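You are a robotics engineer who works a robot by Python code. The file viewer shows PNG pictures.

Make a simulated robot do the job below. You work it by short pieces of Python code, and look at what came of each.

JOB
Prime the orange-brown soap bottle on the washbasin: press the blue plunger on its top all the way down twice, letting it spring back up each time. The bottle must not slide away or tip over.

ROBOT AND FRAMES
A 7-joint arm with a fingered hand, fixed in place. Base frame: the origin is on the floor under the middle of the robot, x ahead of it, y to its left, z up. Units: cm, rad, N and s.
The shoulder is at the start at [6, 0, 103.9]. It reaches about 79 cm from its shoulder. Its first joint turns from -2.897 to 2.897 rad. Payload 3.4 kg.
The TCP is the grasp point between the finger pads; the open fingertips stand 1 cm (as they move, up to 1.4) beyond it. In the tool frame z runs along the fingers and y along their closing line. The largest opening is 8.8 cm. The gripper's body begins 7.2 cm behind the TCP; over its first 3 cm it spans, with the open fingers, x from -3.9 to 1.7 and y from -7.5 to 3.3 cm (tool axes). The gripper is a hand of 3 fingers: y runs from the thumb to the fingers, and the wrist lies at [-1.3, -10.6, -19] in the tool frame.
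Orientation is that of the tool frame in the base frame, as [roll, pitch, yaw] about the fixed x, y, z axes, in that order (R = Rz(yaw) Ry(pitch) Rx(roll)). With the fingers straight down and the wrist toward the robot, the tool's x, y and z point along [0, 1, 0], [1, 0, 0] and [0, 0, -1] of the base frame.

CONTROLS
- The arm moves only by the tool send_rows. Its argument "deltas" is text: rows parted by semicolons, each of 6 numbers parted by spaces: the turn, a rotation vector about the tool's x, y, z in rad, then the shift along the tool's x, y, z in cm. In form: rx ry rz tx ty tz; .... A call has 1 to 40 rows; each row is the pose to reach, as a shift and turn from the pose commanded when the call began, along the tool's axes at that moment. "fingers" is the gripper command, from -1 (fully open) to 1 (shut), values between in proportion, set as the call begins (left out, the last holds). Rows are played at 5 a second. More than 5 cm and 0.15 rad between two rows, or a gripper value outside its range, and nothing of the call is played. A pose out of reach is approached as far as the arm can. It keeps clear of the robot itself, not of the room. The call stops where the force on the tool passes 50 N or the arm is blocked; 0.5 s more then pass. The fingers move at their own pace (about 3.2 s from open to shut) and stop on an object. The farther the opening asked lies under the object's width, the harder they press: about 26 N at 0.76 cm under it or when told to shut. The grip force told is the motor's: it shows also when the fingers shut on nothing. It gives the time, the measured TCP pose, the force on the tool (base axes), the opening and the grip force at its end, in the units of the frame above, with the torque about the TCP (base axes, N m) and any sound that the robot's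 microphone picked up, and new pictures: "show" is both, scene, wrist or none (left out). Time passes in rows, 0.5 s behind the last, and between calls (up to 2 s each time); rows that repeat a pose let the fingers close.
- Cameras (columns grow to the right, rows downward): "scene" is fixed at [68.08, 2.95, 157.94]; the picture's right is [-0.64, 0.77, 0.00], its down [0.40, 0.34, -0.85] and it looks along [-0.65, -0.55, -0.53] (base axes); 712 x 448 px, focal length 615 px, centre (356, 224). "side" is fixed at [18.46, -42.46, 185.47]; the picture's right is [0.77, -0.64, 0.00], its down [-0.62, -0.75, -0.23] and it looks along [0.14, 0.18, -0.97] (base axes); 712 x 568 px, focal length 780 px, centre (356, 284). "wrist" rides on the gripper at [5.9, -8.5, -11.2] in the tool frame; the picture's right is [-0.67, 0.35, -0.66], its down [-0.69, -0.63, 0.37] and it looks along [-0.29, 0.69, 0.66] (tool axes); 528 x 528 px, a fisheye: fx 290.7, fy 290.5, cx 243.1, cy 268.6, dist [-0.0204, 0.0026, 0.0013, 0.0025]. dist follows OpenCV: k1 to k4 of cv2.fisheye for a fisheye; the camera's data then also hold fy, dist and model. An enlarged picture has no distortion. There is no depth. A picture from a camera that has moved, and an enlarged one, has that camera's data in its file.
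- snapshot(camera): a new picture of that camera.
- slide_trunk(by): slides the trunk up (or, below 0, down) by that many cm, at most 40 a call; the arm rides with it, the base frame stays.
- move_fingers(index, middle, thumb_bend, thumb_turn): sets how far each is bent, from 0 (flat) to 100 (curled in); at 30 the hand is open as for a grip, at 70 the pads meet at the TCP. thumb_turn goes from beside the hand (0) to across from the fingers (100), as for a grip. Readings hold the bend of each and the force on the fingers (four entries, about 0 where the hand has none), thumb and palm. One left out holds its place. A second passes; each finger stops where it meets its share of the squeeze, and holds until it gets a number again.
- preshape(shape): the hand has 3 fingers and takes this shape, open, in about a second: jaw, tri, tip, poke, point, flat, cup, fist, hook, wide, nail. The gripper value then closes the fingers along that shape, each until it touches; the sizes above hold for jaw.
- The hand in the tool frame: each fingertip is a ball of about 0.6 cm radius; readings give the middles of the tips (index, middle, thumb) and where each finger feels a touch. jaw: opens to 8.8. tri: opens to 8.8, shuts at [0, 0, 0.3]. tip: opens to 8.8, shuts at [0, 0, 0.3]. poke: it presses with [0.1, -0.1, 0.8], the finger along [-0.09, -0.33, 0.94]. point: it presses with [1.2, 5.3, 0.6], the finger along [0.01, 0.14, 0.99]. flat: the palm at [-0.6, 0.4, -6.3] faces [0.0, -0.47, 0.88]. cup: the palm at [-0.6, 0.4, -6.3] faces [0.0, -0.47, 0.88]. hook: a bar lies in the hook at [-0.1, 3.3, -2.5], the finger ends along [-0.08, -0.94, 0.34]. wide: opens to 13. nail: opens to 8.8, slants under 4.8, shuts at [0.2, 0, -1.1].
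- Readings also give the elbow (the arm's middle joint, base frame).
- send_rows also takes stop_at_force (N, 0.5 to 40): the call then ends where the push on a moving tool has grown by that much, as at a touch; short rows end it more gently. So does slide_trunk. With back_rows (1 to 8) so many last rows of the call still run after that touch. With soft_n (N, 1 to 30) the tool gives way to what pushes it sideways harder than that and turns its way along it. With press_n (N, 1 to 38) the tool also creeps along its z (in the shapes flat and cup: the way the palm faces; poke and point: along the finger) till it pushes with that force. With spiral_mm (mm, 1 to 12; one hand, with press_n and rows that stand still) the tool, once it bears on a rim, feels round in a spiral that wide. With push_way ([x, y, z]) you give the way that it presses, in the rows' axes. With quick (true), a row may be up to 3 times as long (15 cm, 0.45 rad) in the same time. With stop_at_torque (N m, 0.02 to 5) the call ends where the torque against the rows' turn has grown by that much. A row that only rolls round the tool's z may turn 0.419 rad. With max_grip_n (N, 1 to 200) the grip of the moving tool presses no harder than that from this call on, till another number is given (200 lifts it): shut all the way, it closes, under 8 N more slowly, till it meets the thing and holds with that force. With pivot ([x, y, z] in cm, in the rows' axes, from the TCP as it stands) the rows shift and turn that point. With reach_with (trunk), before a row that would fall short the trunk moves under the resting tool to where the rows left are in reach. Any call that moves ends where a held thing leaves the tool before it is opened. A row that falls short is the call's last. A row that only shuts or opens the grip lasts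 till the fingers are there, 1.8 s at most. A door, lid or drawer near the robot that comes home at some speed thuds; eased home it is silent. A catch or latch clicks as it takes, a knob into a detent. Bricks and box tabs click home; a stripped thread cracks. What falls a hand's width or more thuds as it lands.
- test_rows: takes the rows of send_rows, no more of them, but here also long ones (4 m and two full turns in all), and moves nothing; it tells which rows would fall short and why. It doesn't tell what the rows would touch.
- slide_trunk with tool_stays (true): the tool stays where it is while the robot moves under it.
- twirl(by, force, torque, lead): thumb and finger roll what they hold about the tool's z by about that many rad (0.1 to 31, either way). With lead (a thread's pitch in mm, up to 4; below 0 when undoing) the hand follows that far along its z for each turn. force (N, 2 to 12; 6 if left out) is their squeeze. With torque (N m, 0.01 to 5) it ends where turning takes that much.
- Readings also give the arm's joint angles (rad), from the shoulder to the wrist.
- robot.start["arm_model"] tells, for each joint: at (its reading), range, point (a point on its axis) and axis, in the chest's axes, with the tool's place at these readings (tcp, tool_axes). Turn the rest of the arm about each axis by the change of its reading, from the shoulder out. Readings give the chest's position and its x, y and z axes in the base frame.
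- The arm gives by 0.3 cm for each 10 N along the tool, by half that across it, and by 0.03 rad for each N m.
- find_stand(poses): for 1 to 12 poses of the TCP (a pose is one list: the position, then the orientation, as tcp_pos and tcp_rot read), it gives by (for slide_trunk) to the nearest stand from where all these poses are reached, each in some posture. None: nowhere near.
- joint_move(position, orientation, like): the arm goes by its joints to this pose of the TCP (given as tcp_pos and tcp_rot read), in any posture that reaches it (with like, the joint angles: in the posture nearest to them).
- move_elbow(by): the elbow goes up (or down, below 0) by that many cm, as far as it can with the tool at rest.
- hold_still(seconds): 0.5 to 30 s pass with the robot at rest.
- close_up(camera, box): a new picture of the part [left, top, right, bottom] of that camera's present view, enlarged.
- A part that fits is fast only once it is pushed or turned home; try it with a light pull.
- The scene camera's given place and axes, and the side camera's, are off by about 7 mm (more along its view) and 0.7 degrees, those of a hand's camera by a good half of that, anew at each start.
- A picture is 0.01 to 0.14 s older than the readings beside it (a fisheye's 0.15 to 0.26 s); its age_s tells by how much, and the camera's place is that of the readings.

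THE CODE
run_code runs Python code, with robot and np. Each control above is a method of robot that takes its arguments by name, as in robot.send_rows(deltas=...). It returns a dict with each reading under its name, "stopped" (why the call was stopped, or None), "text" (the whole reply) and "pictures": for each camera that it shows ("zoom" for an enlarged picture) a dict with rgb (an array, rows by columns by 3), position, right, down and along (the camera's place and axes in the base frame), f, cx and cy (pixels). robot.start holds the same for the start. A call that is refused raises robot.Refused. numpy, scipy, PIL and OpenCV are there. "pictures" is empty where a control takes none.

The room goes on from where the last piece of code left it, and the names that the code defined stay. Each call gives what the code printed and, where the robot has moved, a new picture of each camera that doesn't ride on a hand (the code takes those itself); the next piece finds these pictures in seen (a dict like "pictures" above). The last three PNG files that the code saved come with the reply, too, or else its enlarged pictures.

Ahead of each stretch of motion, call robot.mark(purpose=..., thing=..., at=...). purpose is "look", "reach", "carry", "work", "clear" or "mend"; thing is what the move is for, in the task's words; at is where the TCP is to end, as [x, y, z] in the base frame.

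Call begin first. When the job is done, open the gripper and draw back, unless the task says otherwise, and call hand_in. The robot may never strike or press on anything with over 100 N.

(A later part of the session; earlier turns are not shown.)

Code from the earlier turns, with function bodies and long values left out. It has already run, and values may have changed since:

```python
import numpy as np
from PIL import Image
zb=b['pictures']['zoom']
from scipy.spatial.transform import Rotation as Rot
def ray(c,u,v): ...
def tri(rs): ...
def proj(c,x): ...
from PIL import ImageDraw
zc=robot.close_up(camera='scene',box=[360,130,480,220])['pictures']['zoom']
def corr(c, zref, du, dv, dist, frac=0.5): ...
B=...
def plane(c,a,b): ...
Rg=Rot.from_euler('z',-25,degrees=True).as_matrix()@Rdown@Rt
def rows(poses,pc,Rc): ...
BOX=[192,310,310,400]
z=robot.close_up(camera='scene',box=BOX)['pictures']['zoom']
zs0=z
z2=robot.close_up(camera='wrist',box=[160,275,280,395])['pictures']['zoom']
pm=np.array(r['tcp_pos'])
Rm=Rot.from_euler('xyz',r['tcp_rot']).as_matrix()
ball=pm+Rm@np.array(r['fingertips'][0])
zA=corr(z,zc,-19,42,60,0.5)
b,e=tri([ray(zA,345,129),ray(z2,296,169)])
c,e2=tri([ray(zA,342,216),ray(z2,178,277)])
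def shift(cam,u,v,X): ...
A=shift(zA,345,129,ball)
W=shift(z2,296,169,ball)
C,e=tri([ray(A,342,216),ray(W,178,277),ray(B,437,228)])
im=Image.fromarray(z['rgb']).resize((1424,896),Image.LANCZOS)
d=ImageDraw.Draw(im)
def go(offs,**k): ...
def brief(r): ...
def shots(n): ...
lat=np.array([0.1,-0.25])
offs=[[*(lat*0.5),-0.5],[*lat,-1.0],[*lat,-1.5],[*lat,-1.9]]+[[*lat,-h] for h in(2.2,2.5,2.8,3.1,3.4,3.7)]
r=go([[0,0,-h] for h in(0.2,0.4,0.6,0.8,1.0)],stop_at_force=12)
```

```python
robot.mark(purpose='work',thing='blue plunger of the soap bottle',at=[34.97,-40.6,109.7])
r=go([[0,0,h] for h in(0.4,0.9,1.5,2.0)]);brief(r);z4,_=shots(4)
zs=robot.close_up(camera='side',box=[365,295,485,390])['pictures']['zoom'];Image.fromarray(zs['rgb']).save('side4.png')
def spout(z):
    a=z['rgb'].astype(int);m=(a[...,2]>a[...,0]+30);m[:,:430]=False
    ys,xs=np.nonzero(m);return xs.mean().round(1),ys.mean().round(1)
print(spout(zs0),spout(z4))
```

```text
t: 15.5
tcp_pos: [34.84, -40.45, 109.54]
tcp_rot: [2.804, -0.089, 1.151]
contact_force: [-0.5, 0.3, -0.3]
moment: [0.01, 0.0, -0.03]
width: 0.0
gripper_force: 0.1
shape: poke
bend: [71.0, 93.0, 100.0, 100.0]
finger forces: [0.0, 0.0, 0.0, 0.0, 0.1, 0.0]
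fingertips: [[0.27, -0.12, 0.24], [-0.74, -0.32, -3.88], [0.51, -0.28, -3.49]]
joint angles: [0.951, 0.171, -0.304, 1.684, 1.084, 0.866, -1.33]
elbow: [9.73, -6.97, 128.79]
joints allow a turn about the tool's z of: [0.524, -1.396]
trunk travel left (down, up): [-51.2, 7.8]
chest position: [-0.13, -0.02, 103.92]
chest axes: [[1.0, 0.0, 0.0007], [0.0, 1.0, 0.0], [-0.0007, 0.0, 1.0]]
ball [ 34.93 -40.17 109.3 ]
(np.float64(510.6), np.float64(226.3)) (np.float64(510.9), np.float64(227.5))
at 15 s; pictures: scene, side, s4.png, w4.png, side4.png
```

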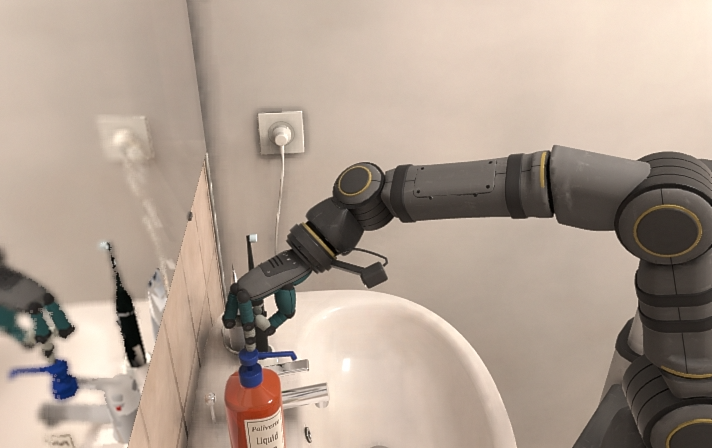

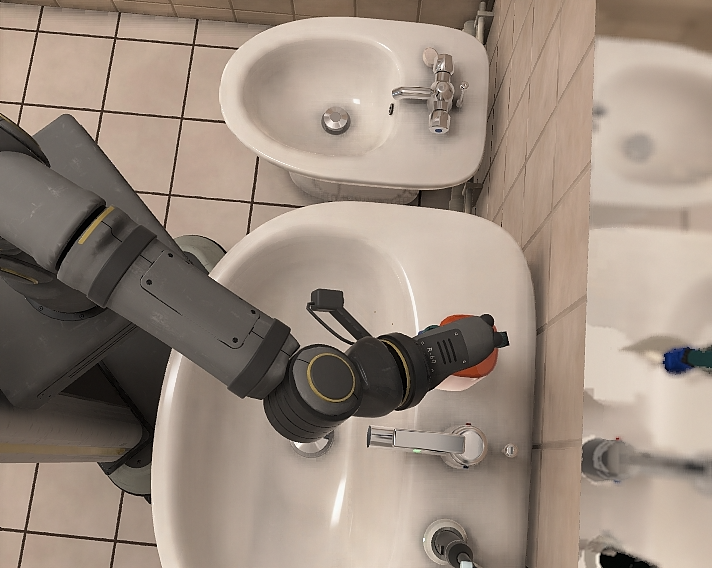

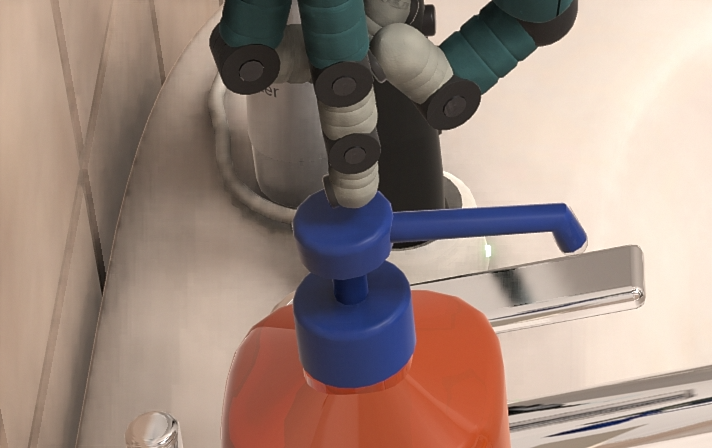

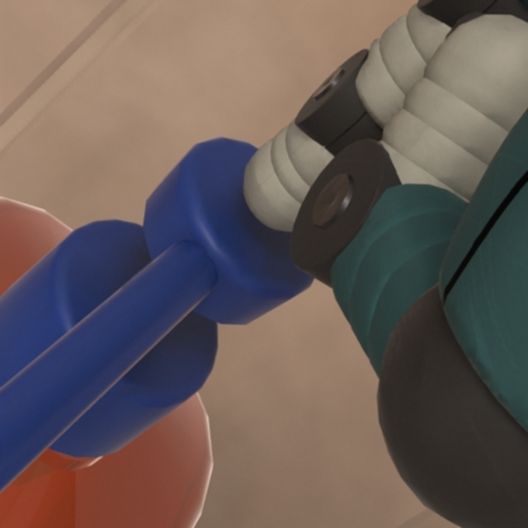

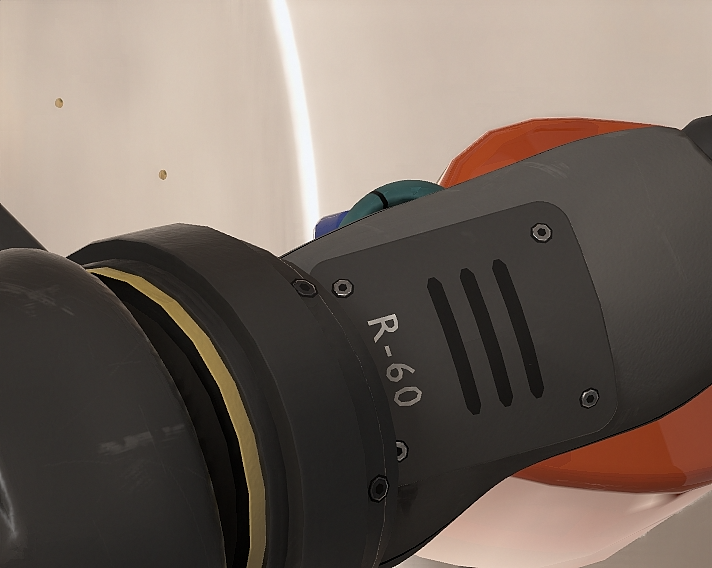

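```python
robot.mark(purpose='work',thing='blue plunger of the soap bottle',at=[35.1,-40.65,107.55])
lat=np.array([0.18,-0.14])
r=go([[*lat,-h] for h in(0.1,0.55,1.0,1.45,1.85,2.2,2.5,2.7)],stop_at_force=28);brief(r);z5,_=shots(5)
print(spout(z5))
```

```text
t: 17.7
tcp_pos: [34.99, -40.54, 107.67]
tcp_rot: [2.79, -0.086, 1.154]
contact_force: [0.0, 2.3, 18.7]
moment: [0.0, -0.17, 0.01]
width: 0.0
gripper_force: 0.0
shape: poke
bend: [69.0, 93.0, 100.0, 100.0]
finger forces: [19.0, 0.1, 0.0, 0.1, 0.0, 0.0]
fingertips: [[0.1, 0.32, 0.24], [-0.74, -0.32, -3.88], [0.51, -0.28, -3.49]]
touch: [[0.08, 0.59, 0.94], -, -]
joint angles: [0.958, 0.188, -0.293, 1.728, 1.152, 0.834, -1.415]
elbow: [9.97, -7.27, 128.83]
joints allow a turn about the tool's z of: [0.524, -1.571]
trunk travel left (down, up): [-51.2, 7.8]
chest position: [-0.2, 0.09, 103.91]
chest axes: [[1.0, 0.0, 0.0019], [0.0, 1.0, -0.0014], [-0.0019, 0.0014, 1.0]]
ball [ 35.38 -40.59 107.56]
(np.float64(513.8), np.float64(261.2))
at 19 s; pictures: scene, side, s5.png, w5.png
```

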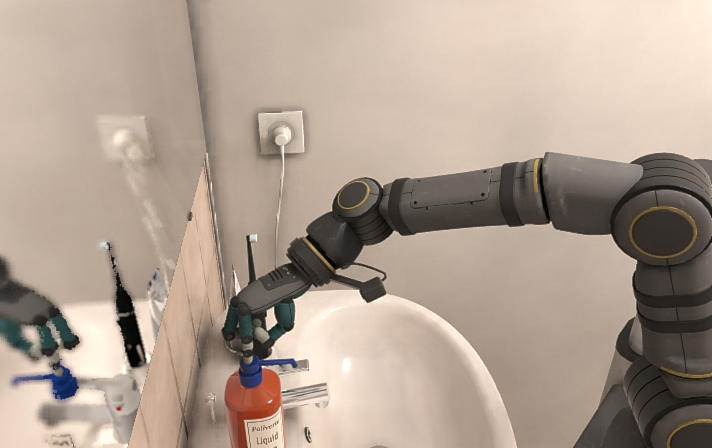

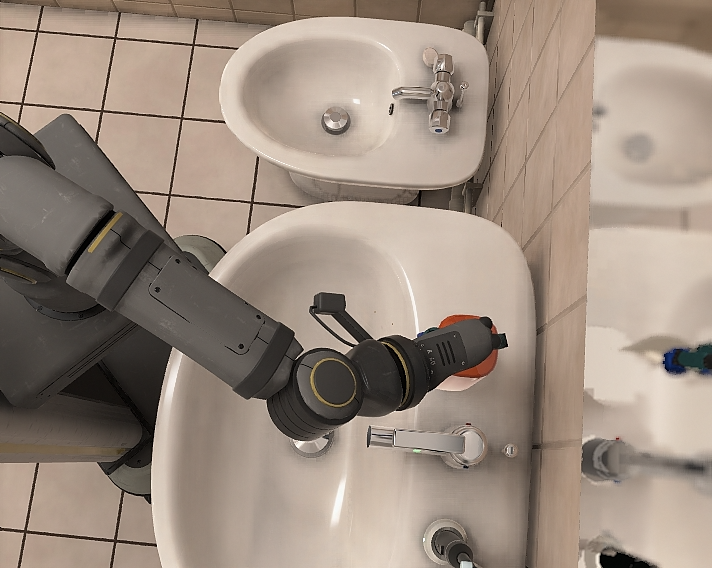

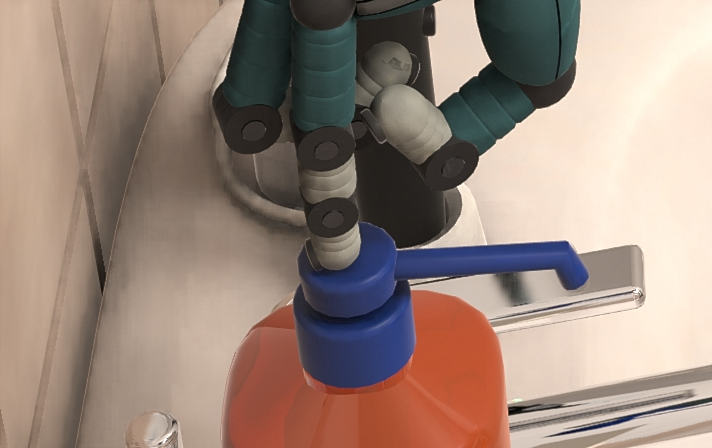

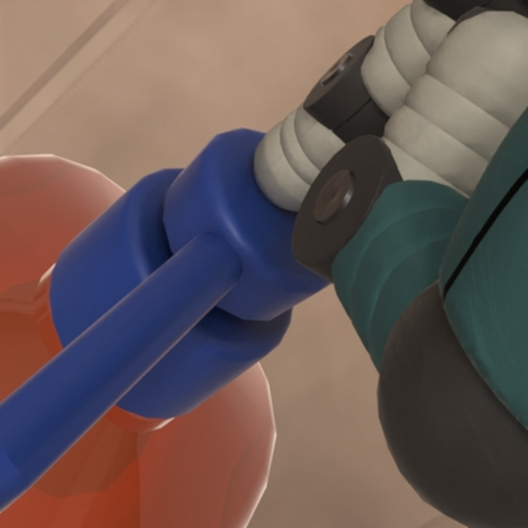

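```python
zs=robot.close_up(camera='side',box=[330,260,450,355])['pictures']['zoom'];Image.fromarray(zs['rgb']).save('side5.png')
a=np.hstack([np.array(Image.open(f).crop((270,170,430,400)).resize((480,690),Image.LANCZOS)) for f in('s1.png','s3.png','s5.png')])
Image.fromarray((255*(a/255.)**0.6).astype('uint8')).save('cmp.png')
zw5=robot.close_up(camera='wrist',box=[165,295,245,375])['pictures']['zoom'];Image.fromarray((255*(zw5['rgb']/255.)**0.55).astype('uint8')).save('w5b.png')
```

```text
at 22 s; pictures: side5.png, cmp.png, w5b.png
```

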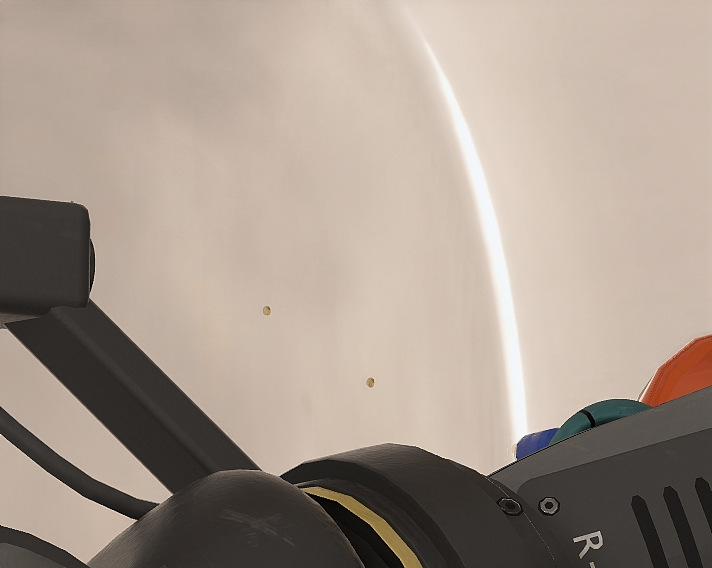

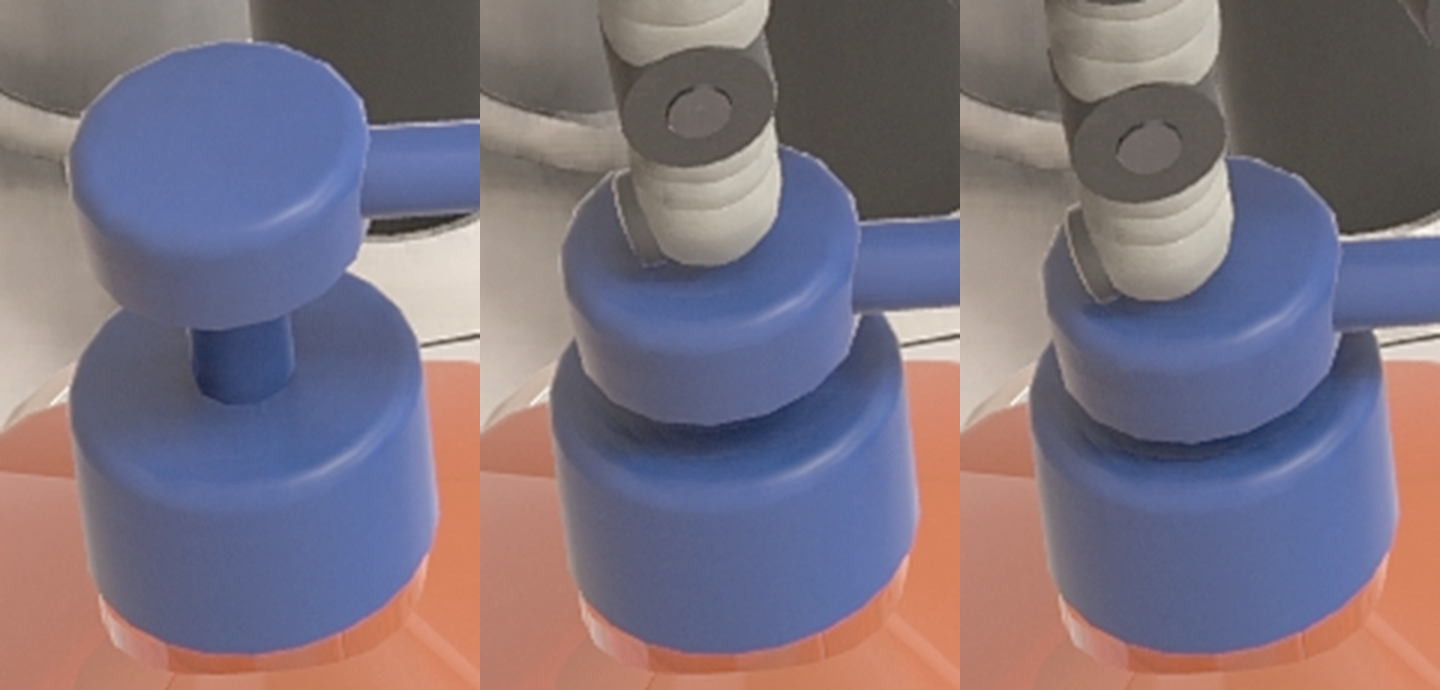

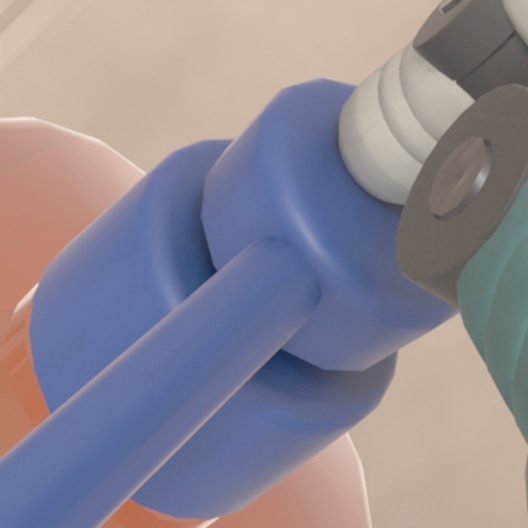

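```python
robot.mark(purpose='clear',thing='blue plunger of the soap bottle',at=[27.0,-33.6,121.8])
offs=[[0,0,0.4],[0,0,1.0],[0,0,1.8],[0,0,2.8],[0,0,4.3],[-0.6,0.5,6.4],[-1.8,1.6,8.7],[-3.5,3.1,10.9],[-5.3,4.6,12.7],[-6.8,5.9,14.0],[-7.7,6.7,14.8],[-8,7,15]]
r=go(offs);brief(r)
r=robot.preshape(shape='jaw');print(r['text'])
z6=robot.close_up(camera='scene',box=BOX)['pictures']['zoom'];Image.fromarray(np.vstack([zs0['rgb'],z6['rgb']])).save('s6.png')
zb2=robot.close_up(camera='side',box=[405,295,515,400])['pictures']['zoom'];Image.fromarray(np.hstack([zb['rgb'],zb2['rgb']])).save('side6.png')
zb3=robot.close_up(camera='side',box=[260,270,500,470])['pictures']['zoom'];Image.fromarray(zb3['rgb']).save('side7.png')
print(spout(zs0),spout(z6))
```

```text
t: 25.0
tcp_pos: [27.01, -33.62, 121.93]
tcp_rot: [2.807, -0.088, 1.149]
contact_force: [-0.1, 0.3, -0.3]
moment: [0.02, 0.0, 0.0]
width: 0.0
gripper_force: 0.1
shape: poke
bend: [71.0, 93.0, 100.0, 100.0]
finger forces: [0.0, 0.1, 0.0, 0.0, 0.0, 0.1]
fingertips: [[0.23, -0.01, 0.33], [-0.74, -0.32, -3.88], [0.51, -0.28, -3.49]]
joint angles: [0.965, -0.178, -0.367, 1.648, 0.796, 1.136, -1.028]
elbow: [4.19, 0.08, 130.0]
joints allow a turn about the tool's z of: [2.443, -1.222]
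trunk travel left (down, up): [-51.2, 7.8]
chest position: [-0.04, -0.1, 104.02]
chest axes: [[1.0, 0.0, 0.0009], [0.0, 1.0, -0.0002], [-0.0009, 0.0002, 1.0]]
ball [ 27.21 -33.43 121.64]
t: 25.9
tcp_pos: [27.03, -33.64, 121.91]
tcp_rot: [2.807, -0.088, 1.149]
contact_force: [0.1, 0.2, 0.3]
moment: [-0.02, -0.01, -0.03]
width: 8.0
gripper_force: 0.0
shape: jaw
bend: [32.0, 36.0, 33.0, 99.0]
finger forces: [0.0, 0.0, 0.1, 0.1, 0.0, 0.0]
fingertips: [[0.45, 4.6, 0.32], [-0.9, 4.25, 0.43], [0.06, -4.57, 0.23]]
joint angles: [0.965, -0.176, -0.367, 1.648, 0.796, 1.136, -1.028]
elbow: [4.19, 0.08, 130.0]
trunk travel left (down, up): [-51.2, 7.8]
chest position: [-0.04, -0.1, 104.02]
chest axes: [[1.0, 0.0, 0.0008], [0.0, 1.0, -0.0002], [-0.0008, 0.0002, 1.0]]
(np.float64(510.6), np.float64(226.3)) (np.float64(510.2), np.float64(226.3))
at 29 s; pictures: scene, side, s6.png, side6.png, side7.png
```

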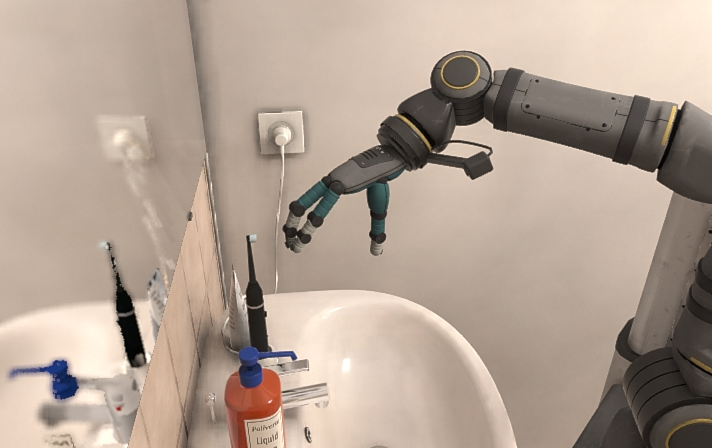

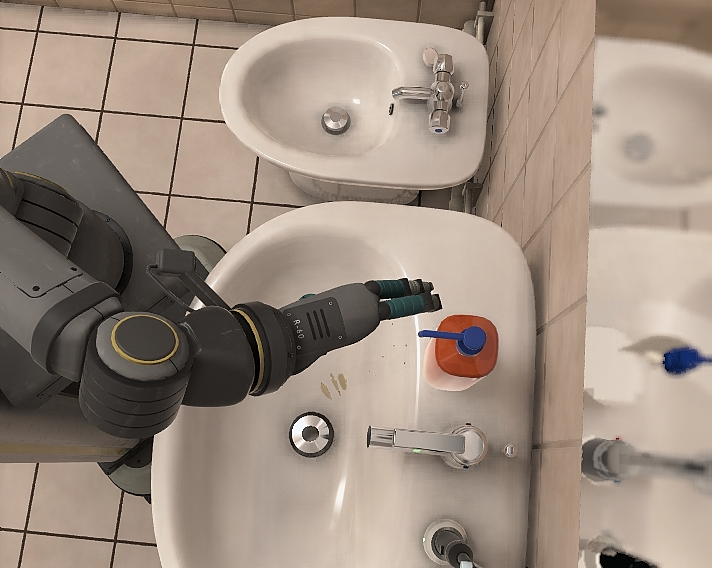

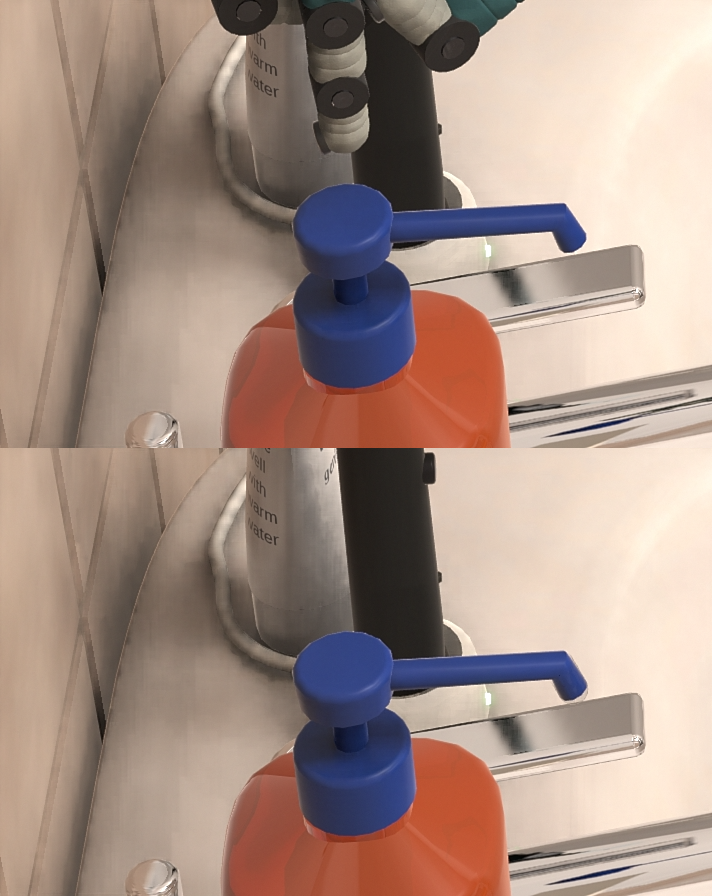

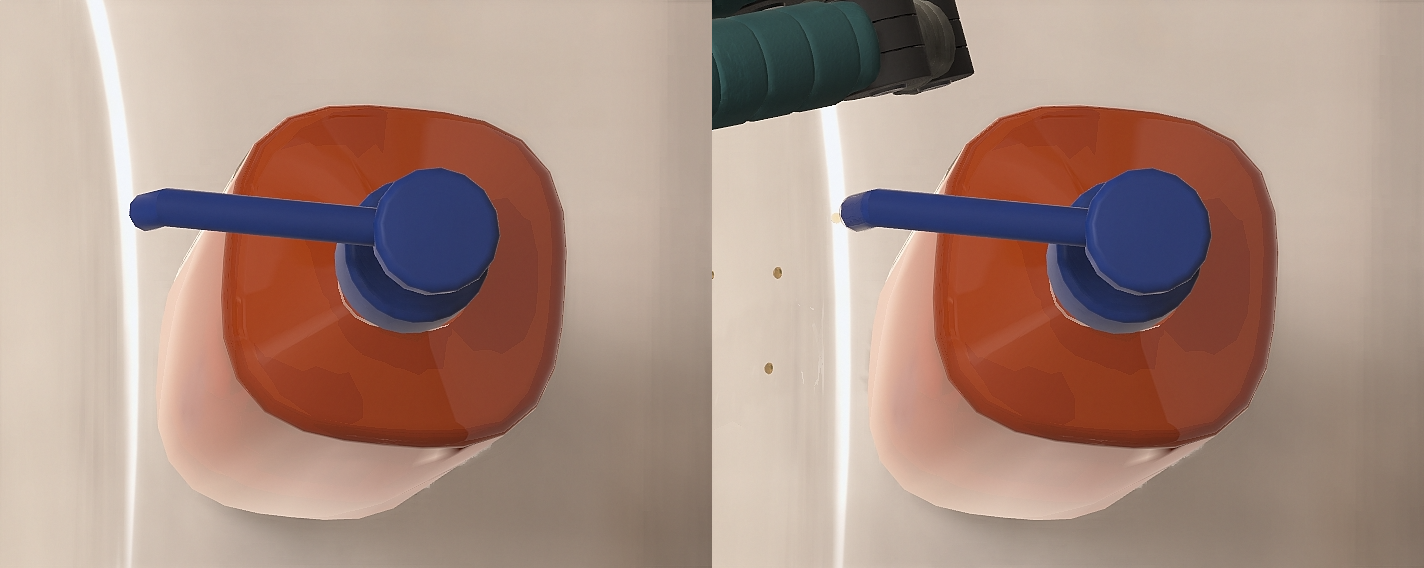

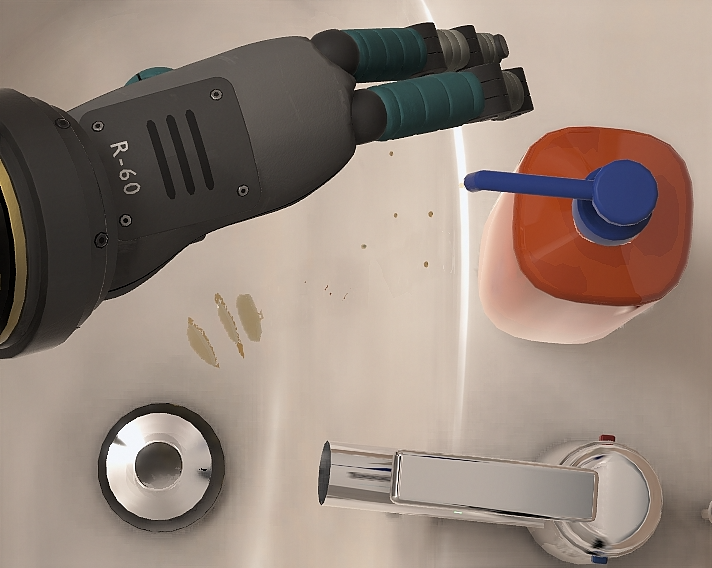

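Request:
hand_in()

```text
Handed in.
```

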